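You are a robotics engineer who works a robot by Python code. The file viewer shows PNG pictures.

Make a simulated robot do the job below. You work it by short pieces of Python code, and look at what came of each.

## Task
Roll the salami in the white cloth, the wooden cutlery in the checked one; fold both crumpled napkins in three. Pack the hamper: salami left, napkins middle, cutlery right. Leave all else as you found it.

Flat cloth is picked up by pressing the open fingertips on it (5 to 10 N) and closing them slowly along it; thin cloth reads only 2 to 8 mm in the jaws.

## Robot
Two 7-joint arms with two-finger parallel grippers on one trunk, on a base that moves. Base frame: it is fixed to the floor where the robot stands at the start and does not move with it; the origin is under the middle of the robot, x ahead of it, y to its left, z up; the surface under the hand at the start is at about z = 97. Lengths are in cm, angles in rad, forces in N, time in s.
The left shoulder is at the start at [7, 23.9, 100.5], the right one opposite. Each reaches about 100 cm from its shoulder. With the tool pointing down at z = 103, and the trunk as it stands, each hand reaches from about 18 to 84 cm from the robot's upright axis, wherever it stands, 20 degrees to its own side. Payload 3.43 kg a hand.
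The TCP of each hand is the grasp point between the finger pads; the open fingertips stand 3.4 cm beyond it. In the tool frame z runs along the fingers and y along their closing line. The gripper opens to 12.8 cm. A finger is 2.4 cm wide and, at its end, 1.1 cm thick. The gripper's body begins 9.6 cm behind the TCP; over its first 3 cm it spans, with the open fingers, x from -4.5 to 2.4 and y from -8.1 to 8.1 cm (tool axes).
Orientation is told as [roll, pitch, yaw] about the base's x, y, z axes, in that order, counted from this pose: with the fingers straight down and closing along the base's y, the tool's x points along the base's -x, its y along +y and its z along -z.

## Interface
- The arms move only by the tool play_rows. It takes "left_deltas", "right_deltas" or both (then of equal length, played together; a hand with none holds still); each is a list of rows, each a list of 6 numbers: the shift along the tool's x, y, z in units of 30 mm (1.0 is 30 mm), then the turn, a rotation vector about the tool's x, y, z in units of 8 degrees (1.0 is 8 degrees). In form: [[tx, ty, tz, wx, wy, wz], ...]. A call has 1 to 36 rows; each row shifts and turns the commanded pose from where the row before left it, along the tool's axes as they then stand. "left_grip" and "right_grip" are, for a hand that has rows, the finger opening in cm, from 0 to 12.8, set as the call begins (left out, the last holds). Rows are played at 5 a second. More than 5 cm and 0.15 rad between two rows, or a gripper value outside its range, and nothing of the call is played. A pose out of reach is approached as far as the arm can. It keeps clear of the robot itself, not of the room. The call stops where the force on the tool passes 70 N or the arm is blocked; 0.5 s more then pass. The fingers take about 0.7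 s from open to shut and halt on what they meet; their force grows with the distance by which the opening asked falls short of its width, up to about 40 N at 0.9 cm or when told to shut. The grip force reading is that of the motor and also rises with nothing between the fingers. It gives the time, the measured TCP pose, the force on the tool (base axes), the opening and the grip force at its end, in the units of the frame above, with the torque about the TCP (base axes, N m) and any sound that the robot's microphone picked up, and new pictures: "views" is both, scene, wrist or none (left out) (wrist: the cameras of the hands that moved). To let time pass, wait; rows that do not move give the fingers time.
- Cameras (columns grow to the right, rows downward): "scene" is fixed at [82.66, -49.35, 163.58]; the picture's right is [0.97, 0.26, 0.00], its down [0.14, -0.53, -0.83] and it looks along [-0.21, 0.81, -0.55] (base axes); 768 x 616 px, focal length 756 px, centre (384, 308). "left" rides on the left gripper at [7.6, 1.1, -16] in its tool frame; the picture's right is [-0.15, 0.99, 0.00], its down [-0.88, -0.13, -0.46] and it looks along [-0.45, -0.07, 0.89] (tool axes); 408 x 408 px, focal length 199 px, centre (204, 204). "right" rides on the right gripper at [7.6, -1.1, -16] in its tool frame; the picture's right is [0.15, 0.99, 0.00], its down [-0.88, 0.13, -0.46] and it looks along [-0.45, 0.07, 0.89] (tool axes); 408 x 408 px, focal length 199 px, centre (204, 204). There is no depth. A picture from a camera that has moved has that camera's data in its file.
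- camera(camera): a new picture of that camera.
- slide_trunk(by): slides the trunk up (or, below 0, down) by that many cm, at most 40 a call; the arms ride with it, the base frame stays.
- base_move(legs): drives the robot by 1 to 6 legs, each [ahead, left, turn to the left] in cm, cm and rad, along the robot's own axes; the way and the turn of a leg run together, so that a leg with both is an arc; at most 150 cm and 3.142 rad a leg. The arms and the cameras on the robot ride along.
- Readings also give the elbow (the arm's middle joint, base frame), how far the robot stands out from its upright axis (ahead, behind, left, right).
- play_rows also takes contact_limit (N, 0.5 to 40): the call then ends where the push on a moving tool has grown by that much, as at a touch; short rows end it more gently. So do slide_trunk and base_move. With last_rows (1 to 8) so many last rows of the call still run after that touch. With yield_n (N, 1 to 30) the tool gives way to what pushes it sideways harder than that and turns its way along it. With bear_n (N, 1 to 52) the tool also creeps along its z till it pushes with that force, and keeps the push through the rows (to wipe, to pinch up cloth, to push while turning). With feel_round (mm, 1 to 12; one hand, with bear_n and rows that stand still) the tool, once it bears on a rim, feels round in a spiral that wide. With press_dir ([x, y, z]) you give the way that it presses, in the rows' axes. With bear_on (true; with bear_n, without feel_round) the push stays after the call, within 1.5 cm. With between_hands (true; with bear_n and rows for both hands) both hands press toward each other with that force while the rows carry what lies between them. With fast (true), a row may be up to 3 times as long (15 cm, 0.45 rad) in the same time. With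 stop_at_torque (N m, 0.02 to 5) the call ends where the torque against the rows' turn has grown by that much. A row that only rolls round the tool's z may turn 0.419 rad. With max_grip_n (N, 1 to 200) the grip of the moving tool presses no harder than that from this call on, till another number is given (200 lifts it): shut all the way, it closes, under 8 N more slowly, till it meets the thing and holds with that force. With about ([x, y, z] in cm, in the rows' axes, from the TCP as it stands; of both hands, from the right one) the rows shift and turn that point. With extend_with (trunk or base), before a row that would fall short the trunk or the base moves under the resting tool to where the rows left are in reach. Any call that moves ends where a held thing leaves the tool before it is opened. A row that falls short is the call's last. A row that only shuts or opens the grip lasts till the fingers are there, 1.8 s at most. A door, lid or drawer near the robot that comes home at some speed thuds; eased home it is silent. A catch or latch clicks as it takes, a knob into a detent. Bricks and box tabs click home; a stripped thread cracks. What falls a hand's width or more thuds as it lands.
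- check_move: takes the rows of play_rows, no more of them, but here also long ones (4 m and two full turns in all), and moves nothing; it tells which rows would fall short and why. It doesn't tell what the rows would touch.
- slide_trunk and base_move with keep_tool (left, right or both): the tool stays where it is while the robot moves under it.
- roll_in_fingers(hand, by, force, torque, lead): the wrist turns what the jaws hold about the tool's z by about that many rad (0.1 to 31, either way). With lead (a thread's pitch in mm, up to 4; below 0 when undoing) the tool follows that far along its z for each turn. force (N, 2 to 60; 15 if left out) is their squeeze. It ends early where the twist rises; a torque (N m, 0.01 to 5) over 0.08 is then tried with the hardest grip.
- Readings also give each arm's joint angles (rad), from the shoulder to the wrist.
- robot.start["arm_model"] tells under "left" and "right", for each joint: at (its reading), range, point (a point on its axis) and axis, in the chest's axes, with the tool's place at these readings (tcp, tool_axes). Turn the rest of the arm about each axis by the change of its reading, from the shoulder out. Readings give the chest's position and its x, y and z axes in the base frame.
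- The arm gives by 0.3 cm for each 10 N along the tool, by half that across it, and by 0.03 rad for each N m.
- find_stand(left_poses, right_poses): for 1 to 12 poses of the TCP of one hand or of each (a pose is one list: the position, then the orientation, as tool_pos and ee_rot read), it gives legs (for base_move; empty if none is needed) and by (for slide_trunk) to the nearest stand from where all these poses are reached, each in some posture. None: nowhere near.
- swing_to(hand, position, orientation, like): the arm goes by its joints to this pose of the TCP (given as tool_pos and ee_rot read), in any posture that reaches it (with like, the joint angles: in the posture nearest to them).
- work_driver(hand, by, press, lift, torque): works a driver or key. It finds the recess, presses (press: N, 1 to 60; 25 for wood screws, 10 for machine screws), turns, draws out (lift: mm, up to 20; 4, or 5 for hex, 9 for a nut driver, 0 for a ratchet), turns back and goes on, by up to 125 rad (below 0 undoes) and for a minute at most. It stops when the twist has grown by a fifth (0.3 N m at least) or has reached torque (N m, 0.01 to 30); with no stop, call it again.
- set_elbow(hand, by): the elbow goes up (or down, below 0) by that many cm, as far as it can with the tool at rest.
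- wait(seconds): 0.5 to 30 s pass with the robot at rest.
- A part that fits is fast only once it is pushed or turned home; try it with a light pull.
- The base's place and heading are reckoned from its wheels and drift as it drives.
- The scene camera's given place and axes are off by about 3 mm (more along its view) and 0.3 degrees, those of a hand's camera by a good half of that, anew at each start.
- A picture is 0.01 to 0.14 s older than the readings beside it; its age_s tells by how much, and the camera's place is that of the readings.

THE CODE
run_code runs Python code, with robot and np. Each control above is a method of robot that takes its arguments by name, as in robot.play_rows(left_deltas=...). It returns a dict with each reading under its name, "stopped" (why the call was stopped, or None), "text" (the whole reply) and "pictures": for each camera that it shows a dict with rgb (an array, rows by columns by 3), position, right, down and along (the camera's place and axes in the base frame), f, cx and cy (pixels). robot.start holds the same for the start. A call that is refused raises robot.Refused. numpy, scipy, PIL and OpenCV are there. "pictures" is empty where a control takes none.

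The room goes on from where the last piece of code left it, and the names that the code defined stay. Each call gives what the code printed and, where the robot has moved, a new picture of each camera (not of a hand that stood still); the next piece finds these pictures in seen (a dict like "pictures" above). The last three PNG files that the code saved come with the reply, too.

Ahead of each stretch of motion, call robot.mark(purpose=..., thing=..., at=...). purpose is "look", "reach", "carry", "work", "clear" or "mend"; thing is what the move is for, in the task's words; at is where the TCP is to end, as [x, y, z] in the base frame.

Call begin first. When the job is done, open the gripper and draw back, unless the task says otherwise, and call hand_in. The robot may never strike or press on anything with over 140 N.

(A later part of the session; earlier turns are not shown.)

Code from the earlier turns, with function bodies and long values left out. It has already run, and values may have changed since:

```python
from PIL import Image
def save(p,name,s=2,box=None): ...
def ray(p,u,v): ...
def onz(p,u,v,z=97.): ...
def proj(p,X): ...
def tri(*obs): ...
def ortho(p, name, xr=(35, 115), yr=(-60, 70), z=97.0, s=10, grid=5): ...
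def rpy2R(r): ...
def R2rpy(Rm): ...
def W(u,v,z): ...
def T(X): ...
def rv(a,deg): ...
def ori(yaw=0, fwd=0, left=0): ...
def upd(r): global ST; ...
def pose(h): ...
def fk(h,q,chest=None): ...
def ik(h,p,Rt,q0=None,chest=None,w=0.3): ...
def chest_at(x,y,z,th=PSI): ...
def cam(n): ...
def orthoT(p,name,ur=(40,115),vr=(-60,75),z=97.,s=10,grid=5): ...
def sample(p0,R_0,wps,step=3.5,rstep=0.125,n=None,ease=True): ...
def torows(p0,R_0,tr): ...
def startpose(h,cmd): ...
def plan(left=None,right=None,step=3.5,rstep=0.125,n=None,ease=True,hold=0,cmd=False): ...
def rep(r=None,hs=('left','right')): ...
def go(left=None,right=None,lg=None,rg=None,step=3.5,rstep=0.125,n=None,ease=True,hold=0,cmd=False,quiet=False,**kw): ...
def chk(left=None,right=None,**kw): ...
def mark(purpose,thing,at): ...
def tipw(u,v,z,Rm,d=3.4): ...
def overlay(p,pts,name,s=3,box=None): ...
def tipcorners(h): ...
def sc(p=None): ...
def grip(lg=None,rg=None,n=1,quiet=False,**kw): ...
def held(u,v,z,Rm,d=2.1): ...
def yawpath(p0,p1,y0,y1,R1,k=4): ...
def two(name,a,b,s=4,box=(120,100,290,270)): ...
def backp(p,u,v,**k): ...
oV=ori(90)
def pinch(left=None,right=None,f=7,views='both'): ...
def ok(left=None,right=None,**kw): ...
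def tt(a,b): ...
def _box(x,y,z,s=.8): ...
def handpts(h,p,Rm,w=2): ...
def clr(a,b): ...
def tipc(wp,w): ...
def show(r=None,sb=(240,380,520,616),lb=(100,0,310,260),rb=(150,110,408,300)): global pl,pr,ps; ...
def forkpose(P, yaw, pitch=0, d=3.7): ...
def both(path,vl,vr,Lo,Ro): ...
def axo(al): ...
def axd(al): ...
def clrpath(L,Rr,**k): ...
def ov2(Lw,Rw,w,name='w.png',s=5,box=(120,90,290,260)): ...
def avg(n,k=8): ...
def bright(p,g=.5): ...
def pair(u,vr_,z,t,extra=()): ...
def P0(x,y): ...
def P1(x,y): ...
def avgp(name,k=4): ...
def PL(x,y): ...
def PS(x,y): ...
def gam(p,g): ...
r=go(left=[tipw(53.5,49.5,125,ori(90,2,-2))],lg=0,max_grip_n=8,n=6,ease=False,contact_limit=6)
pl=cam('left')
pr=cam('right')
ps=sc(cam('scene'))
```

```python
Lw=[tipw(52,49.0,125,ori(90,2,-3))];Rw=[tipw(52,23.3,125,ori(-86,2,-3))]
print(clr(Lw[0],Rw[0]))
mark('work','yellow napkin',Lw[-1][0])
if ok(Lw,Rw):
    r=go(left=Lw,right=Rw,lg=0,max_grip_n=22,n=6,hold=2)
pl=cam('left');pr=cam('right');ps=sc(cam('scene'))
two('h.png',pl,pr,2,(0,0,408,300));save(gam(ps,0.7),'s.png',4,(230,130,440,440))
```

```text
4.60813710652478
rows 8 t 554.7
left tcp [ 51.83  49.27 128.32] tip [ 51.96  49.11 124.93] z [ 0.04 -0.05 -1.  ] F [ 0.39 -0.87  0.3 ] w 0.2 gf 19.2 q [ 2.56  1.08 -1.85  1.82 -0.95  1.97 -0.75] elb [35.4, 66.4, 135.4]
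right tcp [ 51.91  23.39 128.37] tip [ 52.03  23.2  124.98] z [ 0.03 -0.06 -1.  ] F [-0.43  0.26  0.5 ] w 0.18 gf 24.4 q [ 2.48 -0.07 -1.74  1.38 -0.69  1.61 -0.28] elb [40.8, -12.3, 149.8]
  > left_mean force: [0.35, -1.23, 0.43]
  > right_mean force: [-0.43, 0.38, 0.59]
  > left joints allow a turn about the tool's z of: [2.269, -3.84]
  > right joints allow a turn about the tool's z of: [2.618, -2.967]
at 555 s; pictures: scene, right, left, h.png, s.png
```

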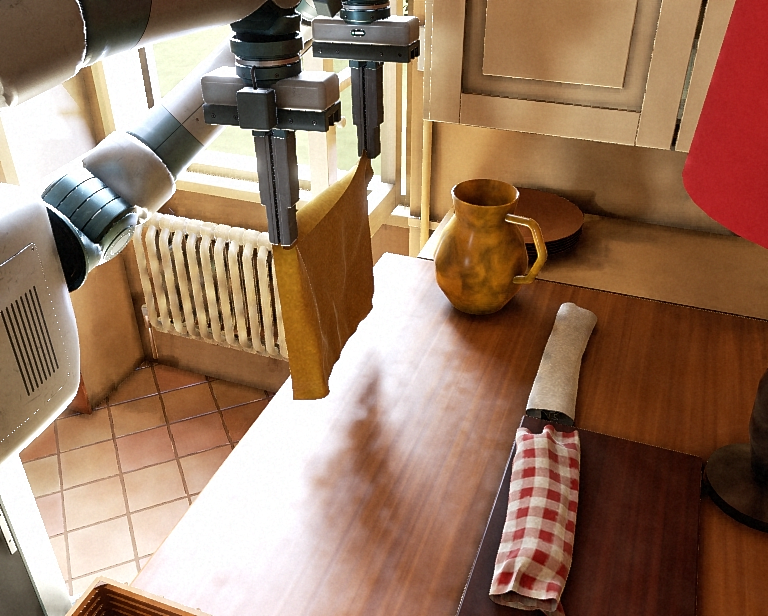

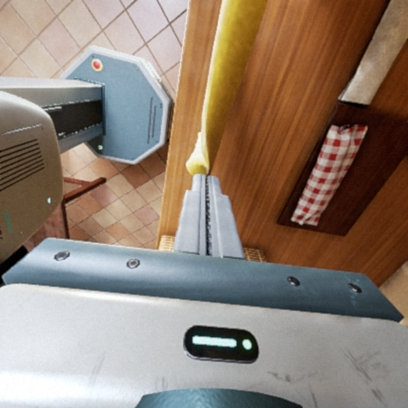

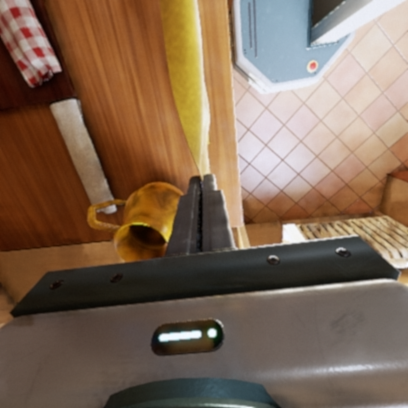

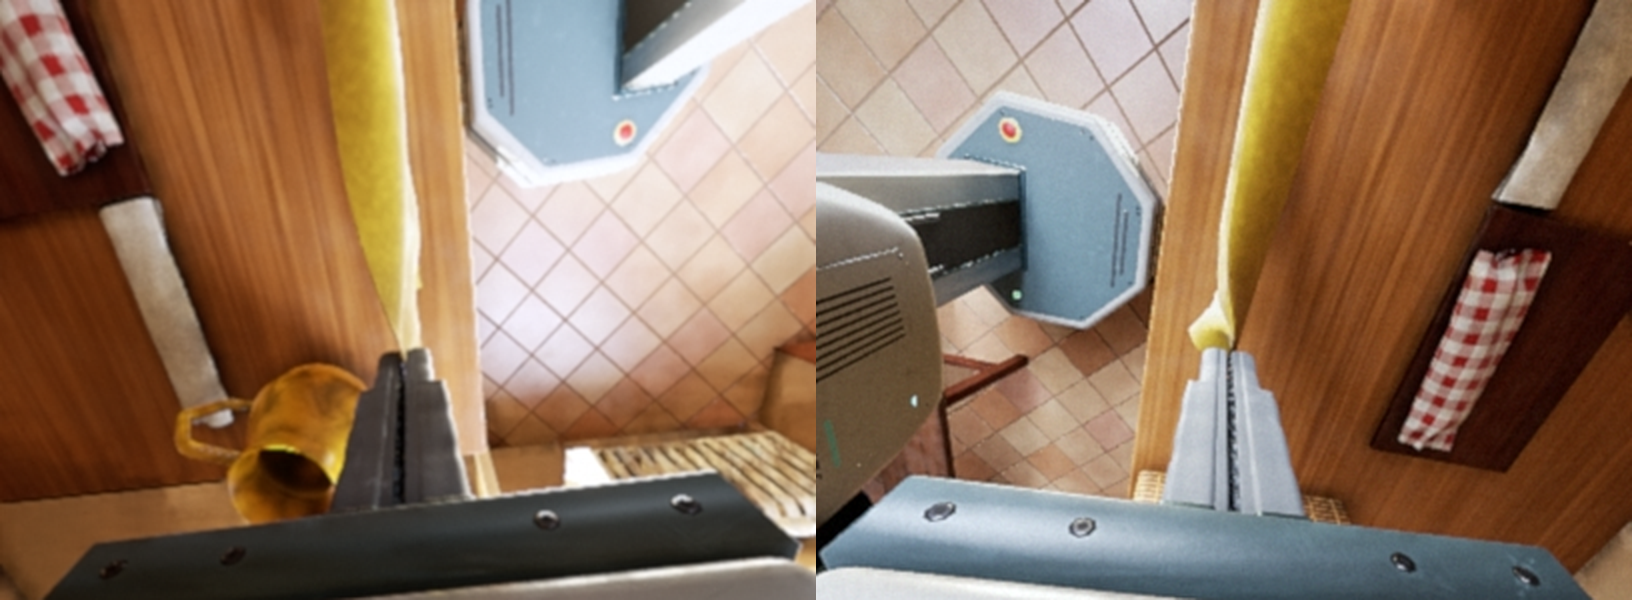

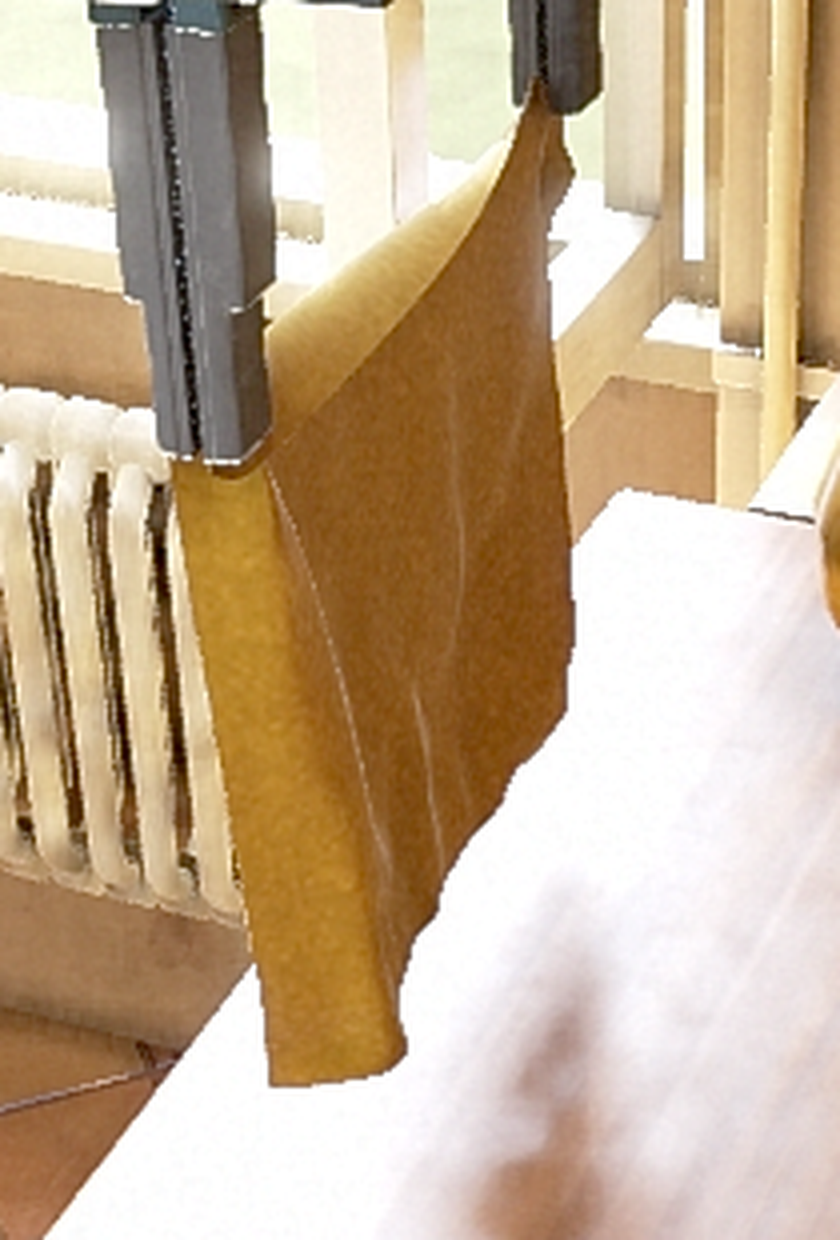

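```python
ps=sc(cam('scene'));save(gam(ps,0.7),'s.png',4,(230,130,440,440))
for n_,(x,y,v) in dict(rb=(272,1083,22.3),rb2=(400,1060,24),lb=(566,712,50),mid=(470,850,37)).items():
    print(n_,backp(ps,230+x/4,130+y/4,v_=v).round(1),backp(ps,230+x/4,130+y/4,u_=52).round(1))
```

```text
rb [ 52.9  22.3 103. ] [ 52.   23.9 101.5]
rb2 [ 56.4  24.  103.6] [52.  33.1 95.2]
lb [51.7 50.  99.3] [52.  49.2 99.9]
mid [ 53.2  37.  101.9] [52.  39.7 99.7]
at 556 s; pictures: s.png
```

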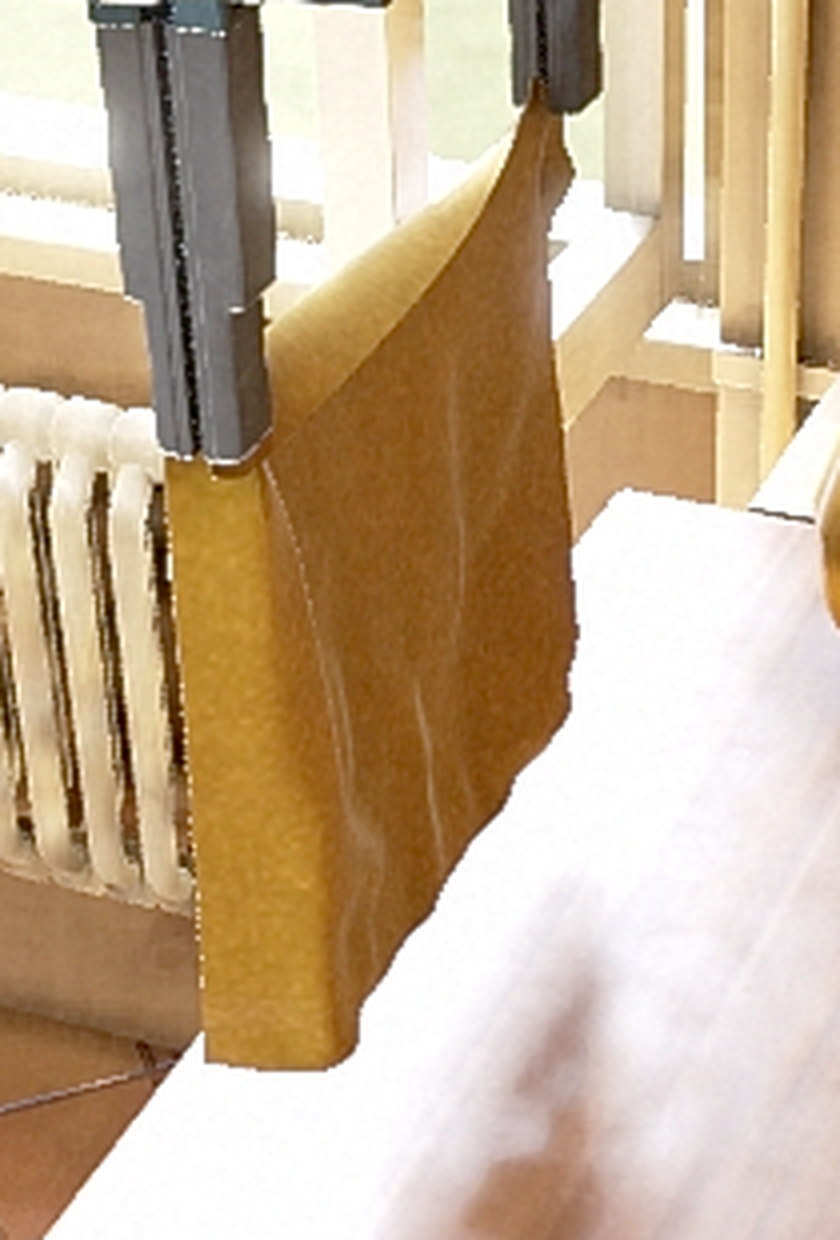

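```python
def hp(u,z,t=0,vl=49.0,vr=23.2,ll=-3,lr=-4): return tipw(u,vl,z,ori(90,t,ll)),tipw(u,vr,z,ori(-88,t,lr))
path=[(46.5,124.5,0),(48.5,121,2),(58,110.5,6),(68,101.5,10),(73.2,99.0,12)]
Lw=[hp(*p)[0] for p in path];Rw=[hp(*p)[1] for p in path]
print([round(clr(a,b),1) for a,b in zip(Lw,Rw)])
mark('work','yellow napkin',Lw[-1][0])
if ok(Lw,Rw):
    go(left=Lw[:1],right=Rw[:1],step=2.0,quiet=True)
    r=go(left=Lw[1:],right=Rw[1:],step=2.2)
pl=cam('left');pr=cam('right');ps=sc(cam('scene'))
two('h.png',pl,pr,2,(0,0,408,300));save(gam(ps,0.9),'s.png',3.5,(230,250,540,520))
```

```text
[np.float64(4.3), np.float64(4.3), np.float64(4.3), np.float64(4.3), np.float64(4.3)]
rows 19 t 562.9
left tcp [ 72.51  49.26 102.34] tip [73.23 49.08 99.02] z [ 0.21 -0.05 -0.98] F [-0.44 -0.65  0.  ] w 0.2 gf 19.0 q [ 2.06  1.01 -2.03  1.72 -1.42  1.29 -0.91] elb [44.9, 63.8, 127.4]
right tcp [ 72.47  23.51 102.32] tip [73.17 23.29 99.  ] z [ 0.2  -0.06 -0.98] F [-0.46  0.56  0.7 ] w 0.18 gf 24.4 q [ 2.08 -0.18 -2.1   1.27 -1.09  1.2  -0.35] elb [51.7, -9.3, 135.5]
  > left joints allow a turn about the tool's z of: [2.094, -4.014]
  > right joints allow a turn about the tool's z of: [2.094, -2.618]
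at 563 s; pictures: scene, right, left, h.png, s.png
```

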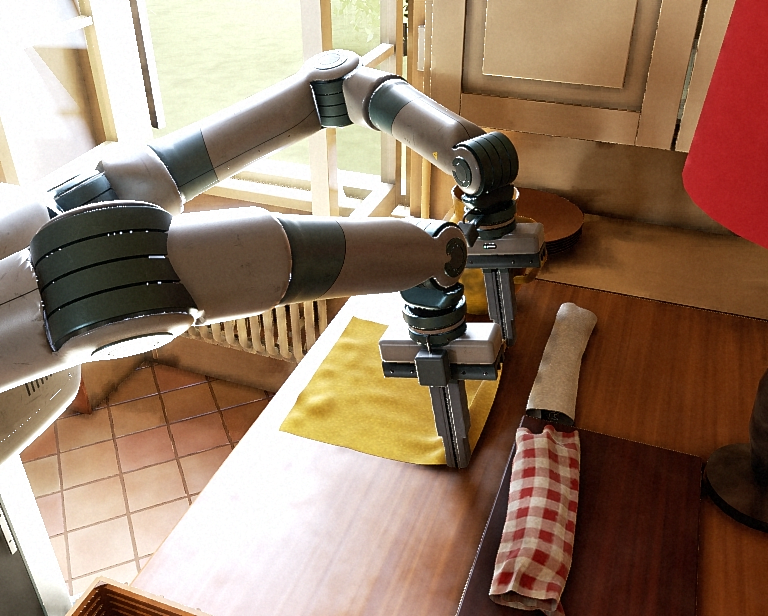

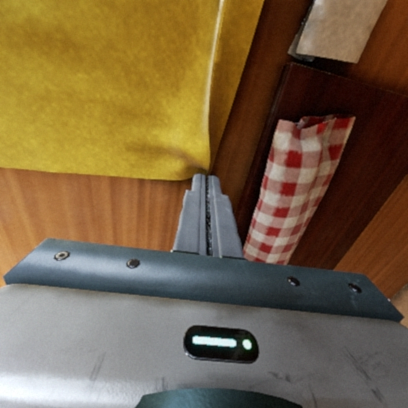

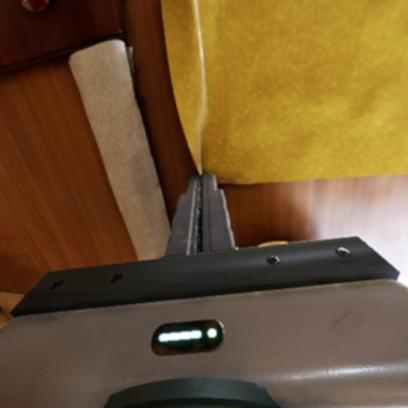

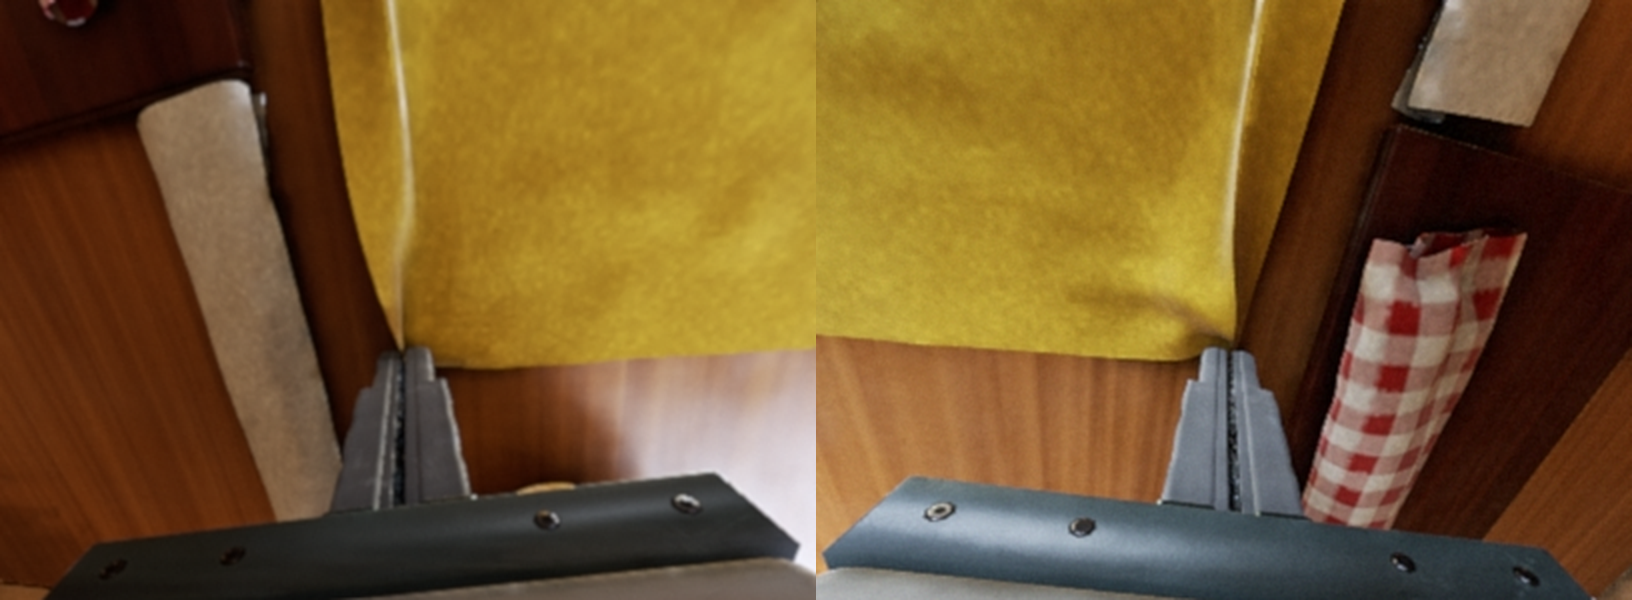

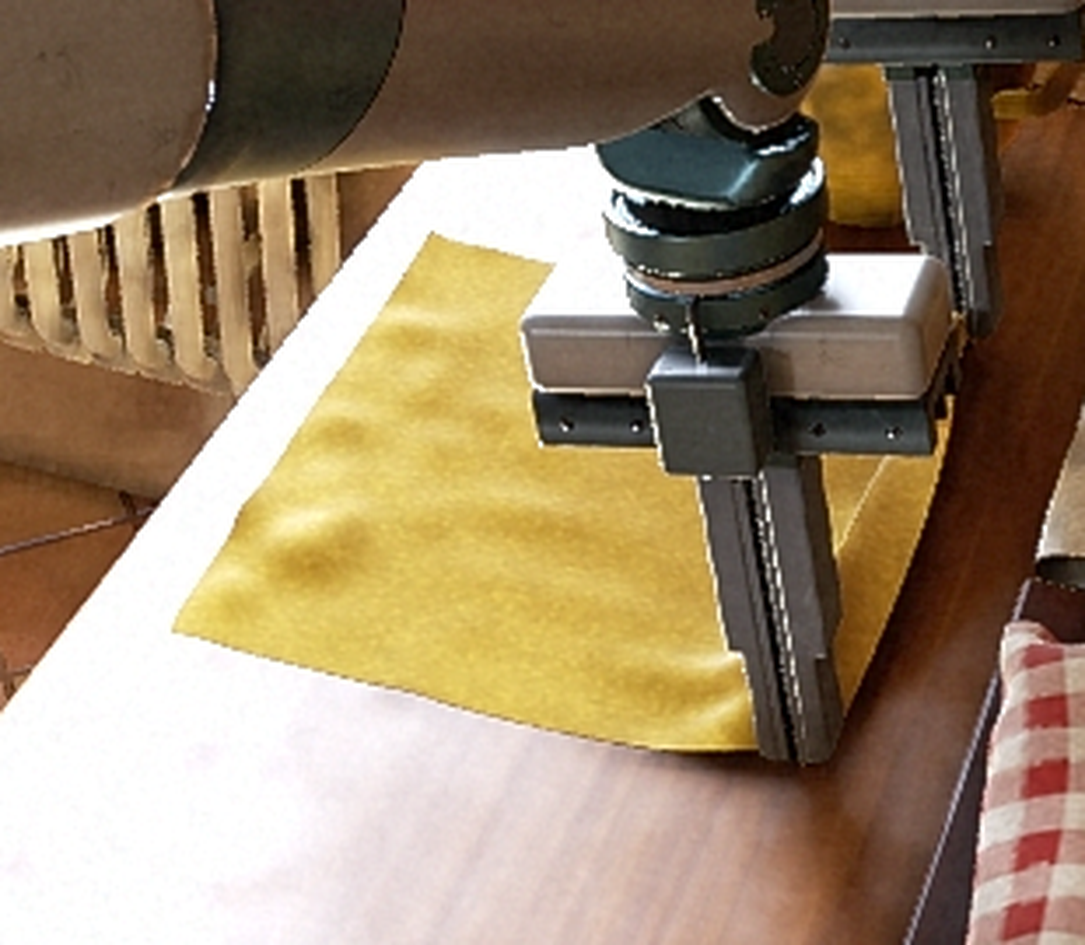

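```python
ps=sc(avgp('scene'));pl=avgp('left');pr=avgp('right')
NR=backp(ps,230+172/3.5,250+630/3.5,z_=97.2);NL=backp(ps,230+432/3.5,250+233/3.5,z_=97.2)
print(NR,NL,np.linalg.norm(NR-NL))
print('right edge',backp(ps,230+480/3.5,250+717/3.5,z_=97.2),'left edge',backp(ps,230+555/3.5,250+264/3.5,z_=97.2))
orthoT(ps,'o.png',(44,80),(18,56),97.2,22,2)
orthoT(pr,'or.png',(44,80),(18,56),99,22,2)
orthoT(pl,'ol.png',(44,80),(18,56),99,22,2)
```

```text
[49.8  22.29 97.2 ] [48.75 49.65 97.2 ] 27.378719683167596
right edge [62.01 22.11 97.2 ] left edge [54.75 49.31 97.2 ]
at 563 s; pictures: o.png, or.png, ol.png
```

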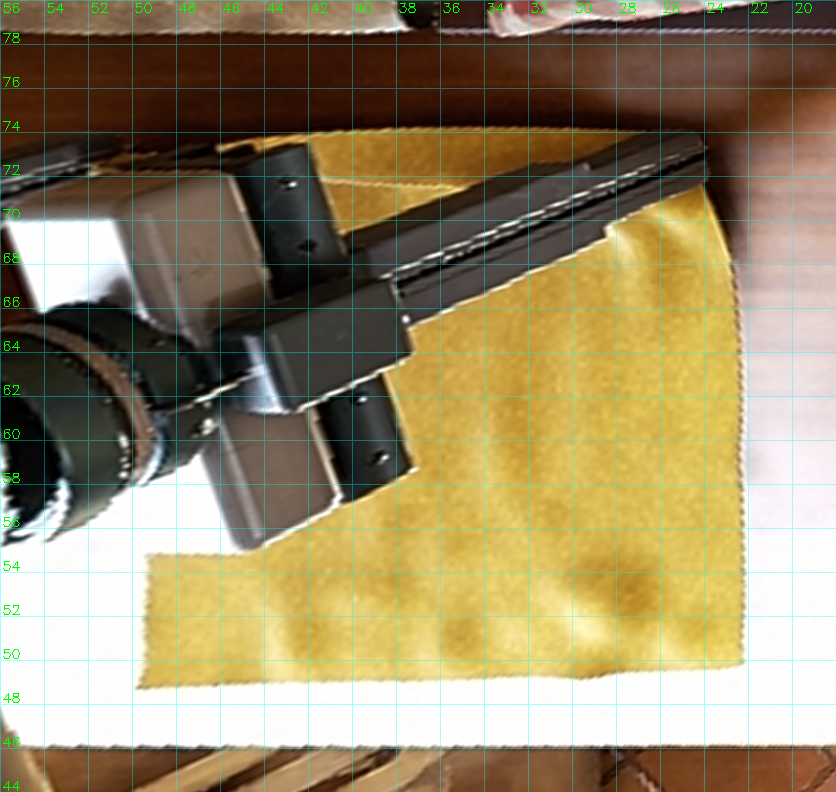

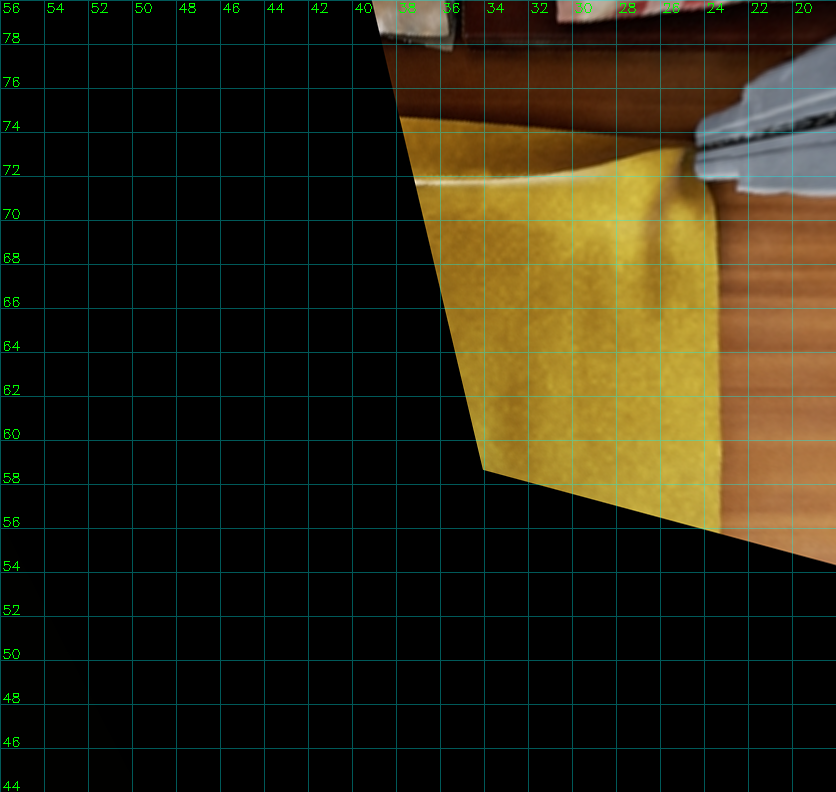

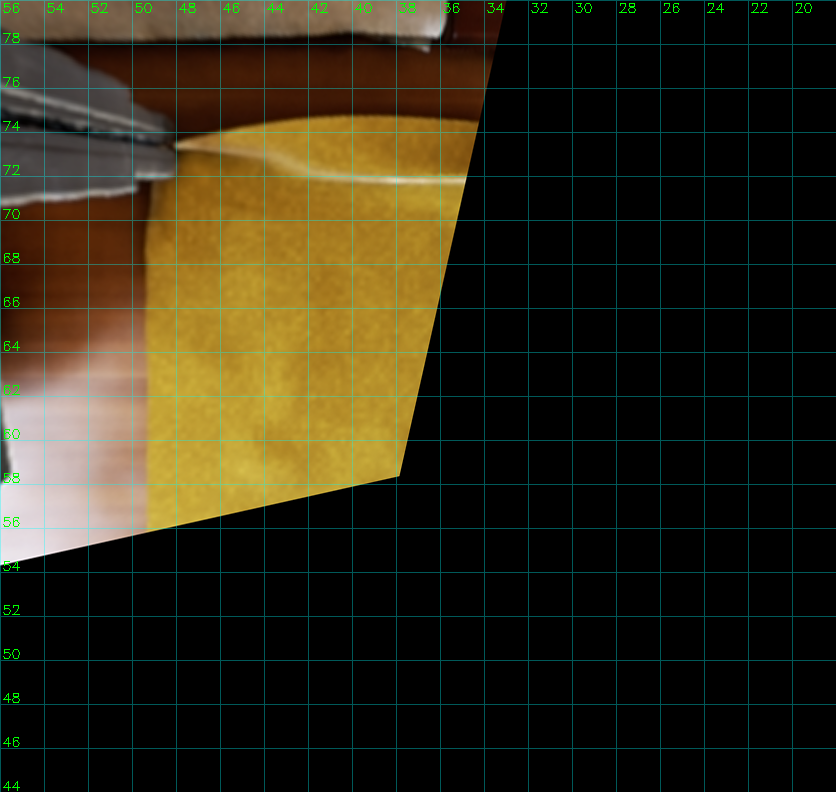

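```python
def hp2(ul,ur,z,t,vl=48.85,vr=23.3,ll=-3,lr=-3): return tipw(ul,vl,z,ori(90,t,ll)),tipw(ur,vr,z,ori(-88,t,lr))
path=[(71.2,71.6,101.3,15),(67.5,68.4,102.2,20),(63.8,65.2,101.1,25),(61.4,63.2,99.0,28)]
Lw=[hp2(*p)[0] for p in path];Rw=[hp2(*p)[1] for p in path]
sw=hp2(57.5,58.8,98.7,26)
print([round(clr(a,b),1) for a,b in zip(Lw,Rw)],ok(Lw+[sw[0]],Rw+[sw[1]]))
mark('work','yellow napkin',Lw[-1][0])
if ok(Lw,Rw):
    r=go(left=Lw,right=Rw,step=1.6)
pl=cam('left');pr=cam('right');ps=sc(cam('scene'))
two('h.png',pl,pr,2,(0,0,408,300));save(gam(ps,0.9),'s.png',3.5,(230,250,540,520))
```

```text
[np.float64(4.5), np.float64(4.5), np.float64(4.5), np.float64(4.5)] True
rows 11 t 566.1
left tcp [ 59.84  49.07 102.07] tip [61.42 48.9  99.07] z [ 0.47 -0.05 -0.88] F [ 0.15 -1.49  1.4 ] w 0.2 gf 19.5 q [ 2.18  1.37 -2.05  2.31 -1.77  1.26 -0.6 ] elb [32.8, 71.8, 122.1]
right tcp [ 61.61  23.45 101.95] tip [63.21 23.28 98.96] z [ 0.47 -0.05 -0.88] F [-0.37  1.67  1.5 ] w 0.18 gf 23.8 q [ 2.28 -0.2  -2.09  1.82 -1.46  1.02  0.31] elb [47.0, -7.8, 142.6]
  > left joints allow a turn about the tool's z of: [2.269, -3.491]
  > right joints allow a turn about the tool's z of: [2.269, -3.316]
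at 566 s; pictures: scene, right, left, h.png, s.png
```

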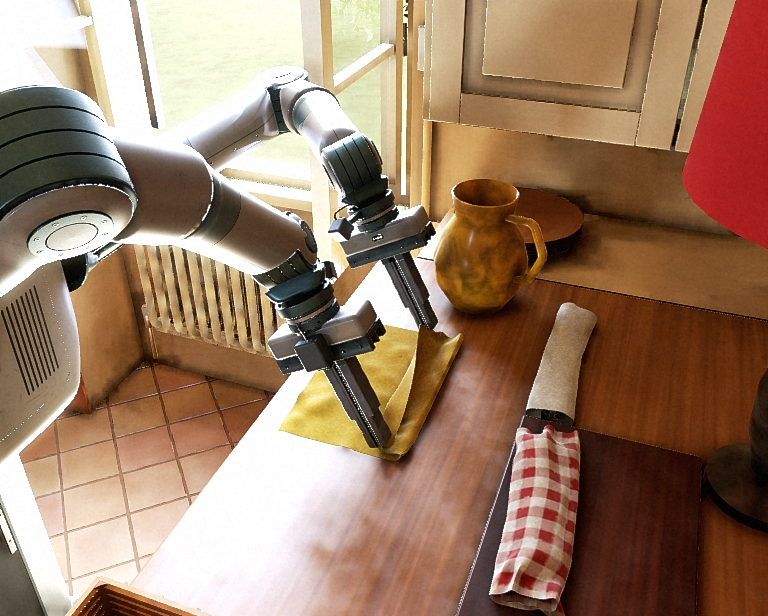

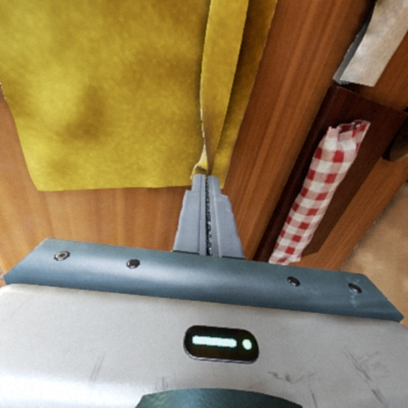

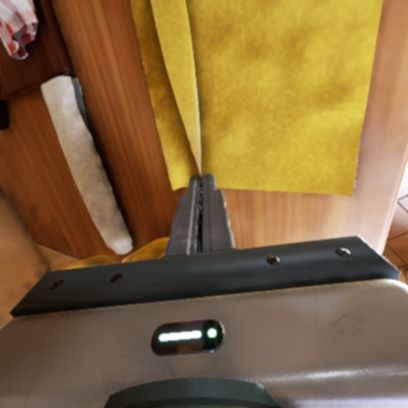

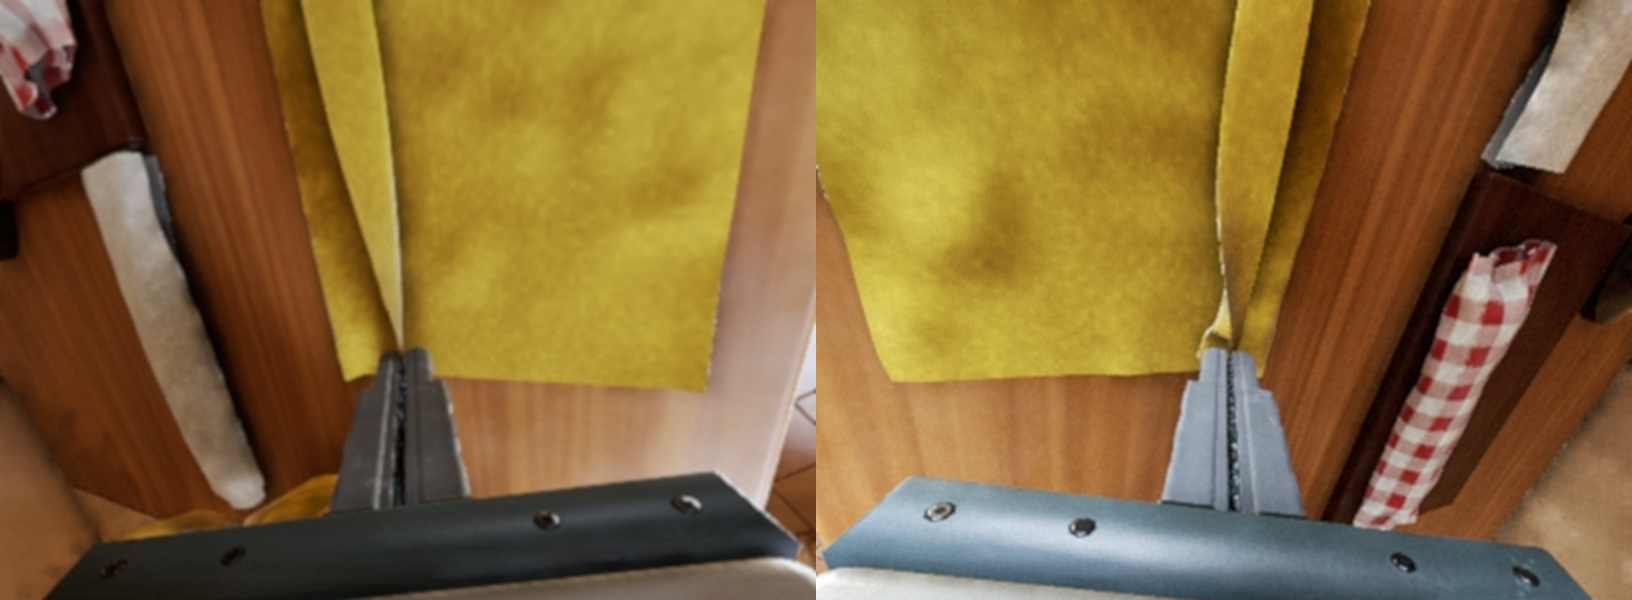

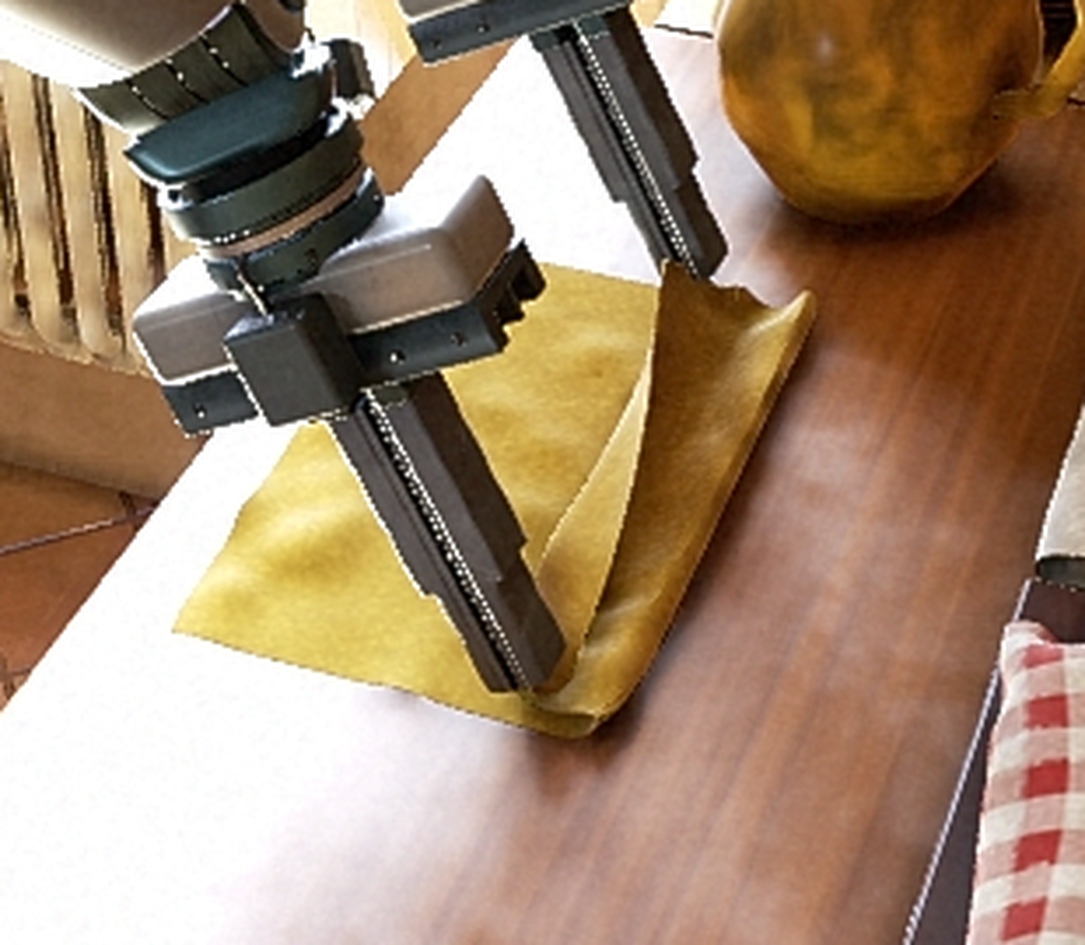

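```python
ps=sc(avgp('scene'))
orthoT(ps,'o.png',(44,80),(18,56),97.6,22,2)
print('fold R',backp(ps,230+598/3.5,250+730/3.5,z_=97.5),'fold L',backp(ps,230+815/3.5,250+305/3.5,z_=97.8))
```

```text
fold R [66.21 22.68 97.5 ] fold L [66.51 49.52 97.8 ]
at 566 s; pictures: o.png
```

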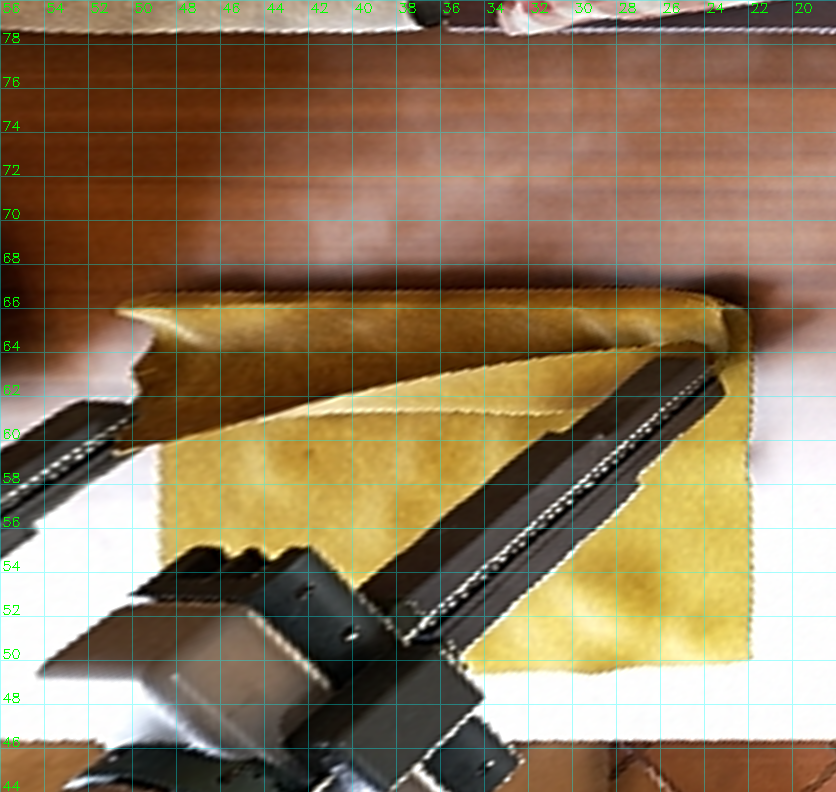

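```python
mark('clear','yellow napkin',tipw(50,48.3,102,oV)[0])
grip(lg=1.6,rg=1.6,n=1,quiet=True)
path=[(59.5,61.0,98.6,27),(56.5,57.5,98.6,22)]
Lw=[hp2(*p,vl=48.4,vr=23.6)[0] for p in path]+[tipw(53,48.3,101,ori(90,10,-1)),tipw(50.2,48.2,102.5,ori(90,0,-1))]
Rw=[hp2(*p,vl=48.4,vr=23.6)[1] for p in path]+[tipw(54,23.7,101,ori(-90,10,0)),tipw(51.0,23.7,102.5,ori(-90,0,1))]
print([round(clr(a,b),1) for a,b in zip(Lw,Rw)])
if ok(Lw,Rw):
    r=go(left=Lw,right=Rw,step=1.6)
pl=cam('left');pr=cam('right');ps=sc(cam('scene'))
two('h.png',pl,pr,2,(0,0,408,300));save(gam(ps,0.9),'s.png',3.5,(230,250,540,520))
```

```text
[np.float64(3.7), np.float64(3.7), np.float64(3.9), np.float64(4.1)]
rows 10 t 569.4
left tcp [ 50.2   48.26 105.95] tip [ 50.2   48.19 102.55] z [-0.   -0.02 -1.  ] F [-0.43 -0.75  0.1 ] w 1.6 gf 0.1 q [ 2.3   1.28 -2.    2.24 -1.24  1.64 -0.63] elb [34.6, 70.4, 125.8]
right tcp [ 50.98  23.61 105.92] tip [ 50.99  23.66 102.52] z [ 0.    0.02 -1.  ] F [-0.36  0.57  0.1 ] w 1.58 gf 0.0 q [ 2.18 -0.05 -1.83  1.8  -1.01  1.18  0.1 ] elb [49.5, -14.09, 140.4]
  > left joints allow a turn about the tool's z of: [2.269, -3.665]
  > right joints allow a turn about the tool's z of: [2.443, -3.316]
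at 569 s; pictures: scene, right, left, h.png, s.png
```

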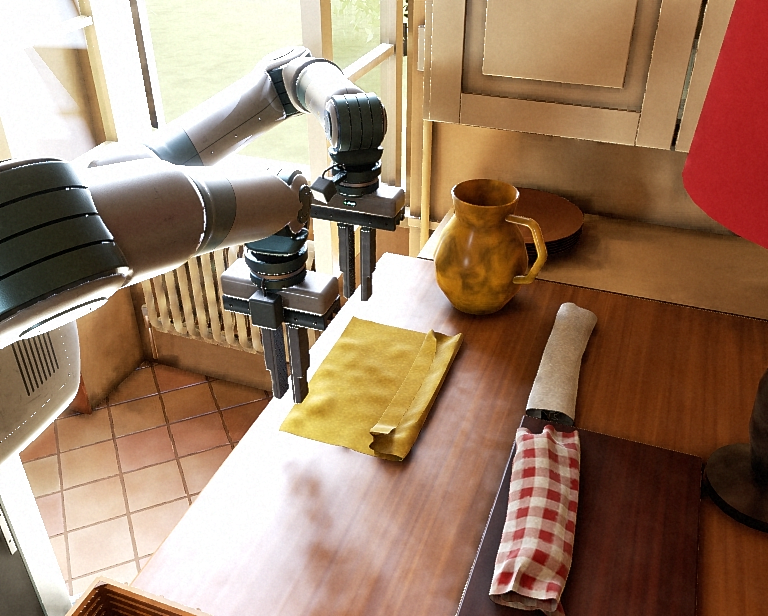

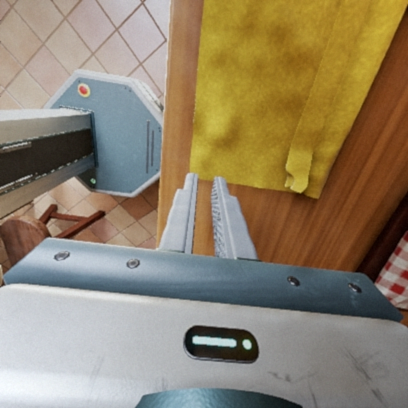

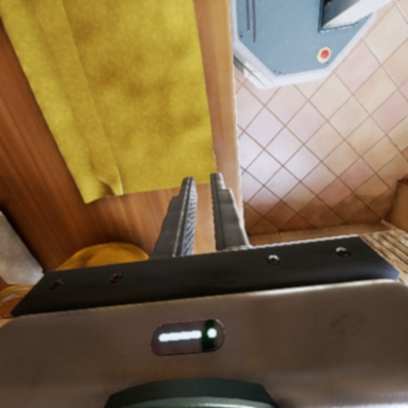

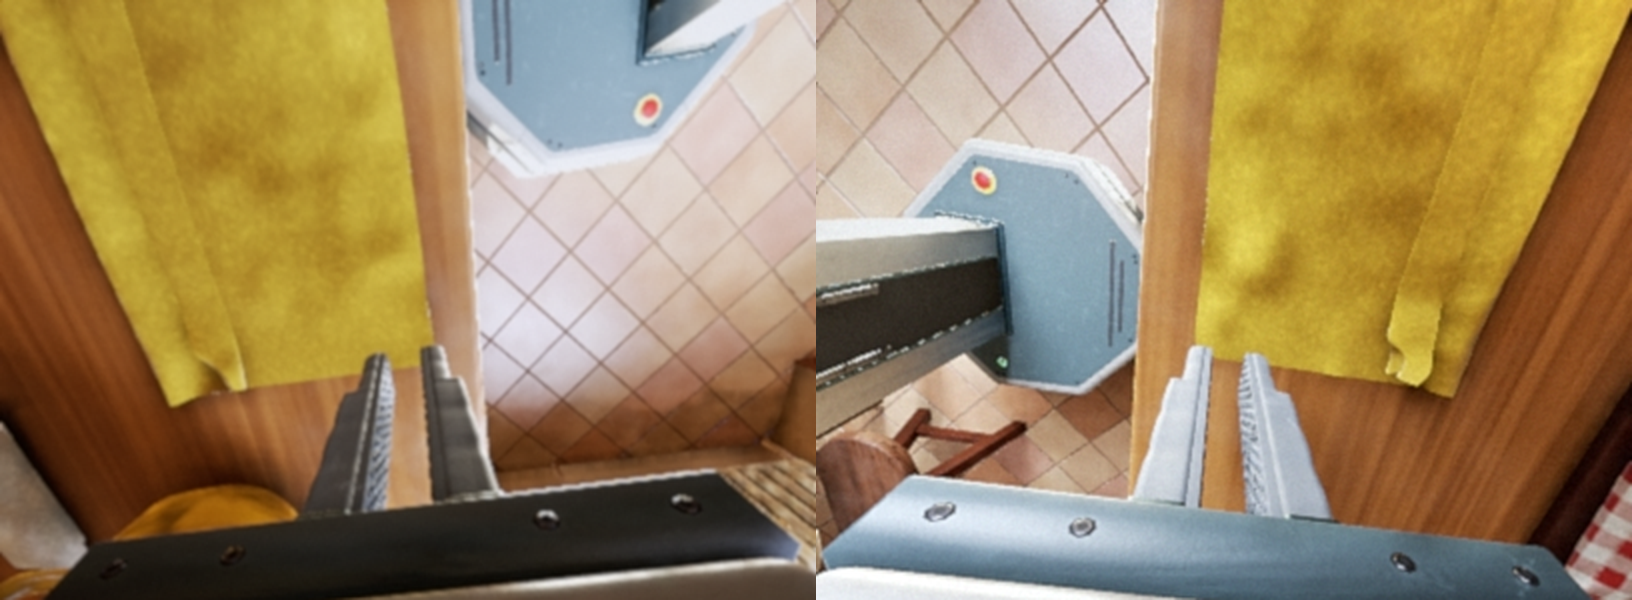

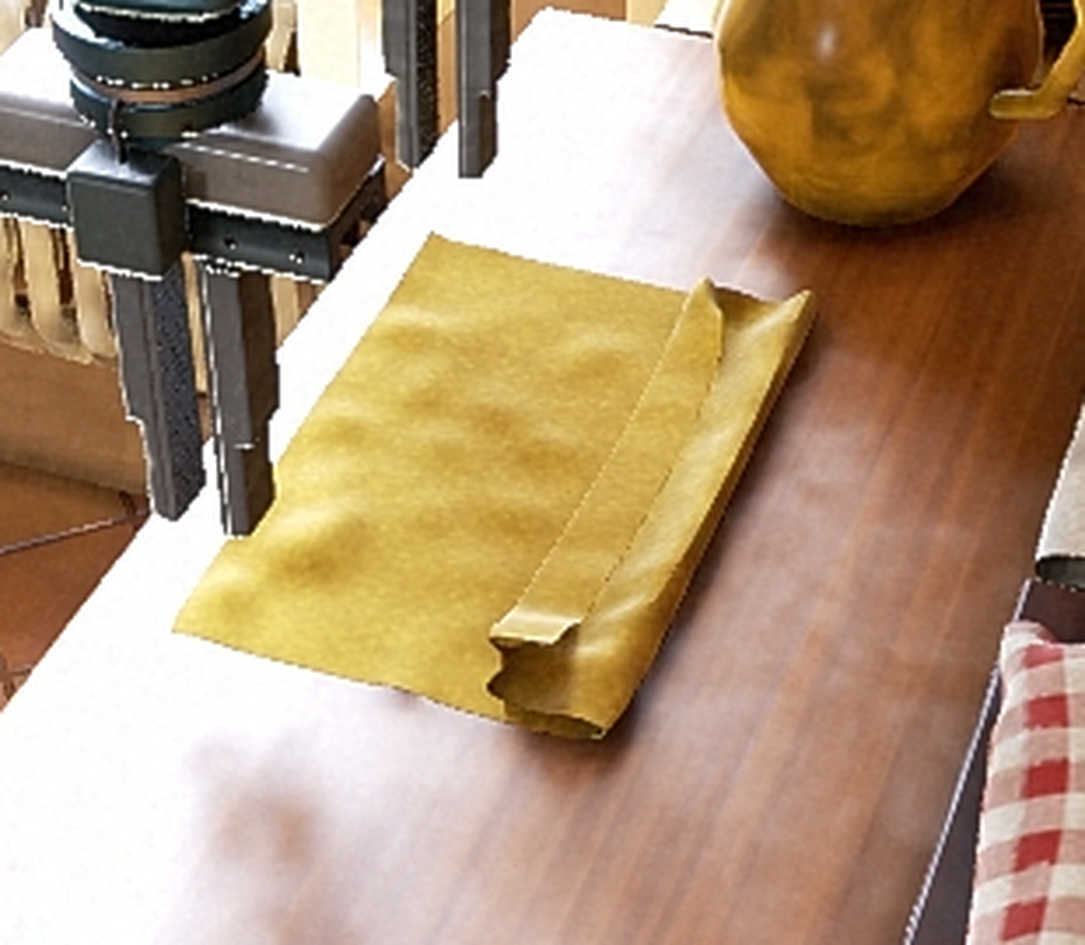

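```python
ps=sc(avgp('scene'));pl=avgp('left');pr=avgp('right')
save(gam(ps,0.9),'s.png',9,(350,320,475,470))
A=np.array(Image.fromarray(pl['rgb']).crop((60,130,150,215)).resize((810,765),Image.LANCZOS));B_=np.array(Image.fromarray(pr['rgb']).crop((265,125,355,210)).resize((810,765),Image.LANCZOS))
Image.fromarray(np.hstack([A,B_])).save('h.png')
orthoT(ps,'o.png',(46,70),(18,54),97.6,30,2)
```

```text
at 569 s; pictures: s.png, h.png, o.png
```

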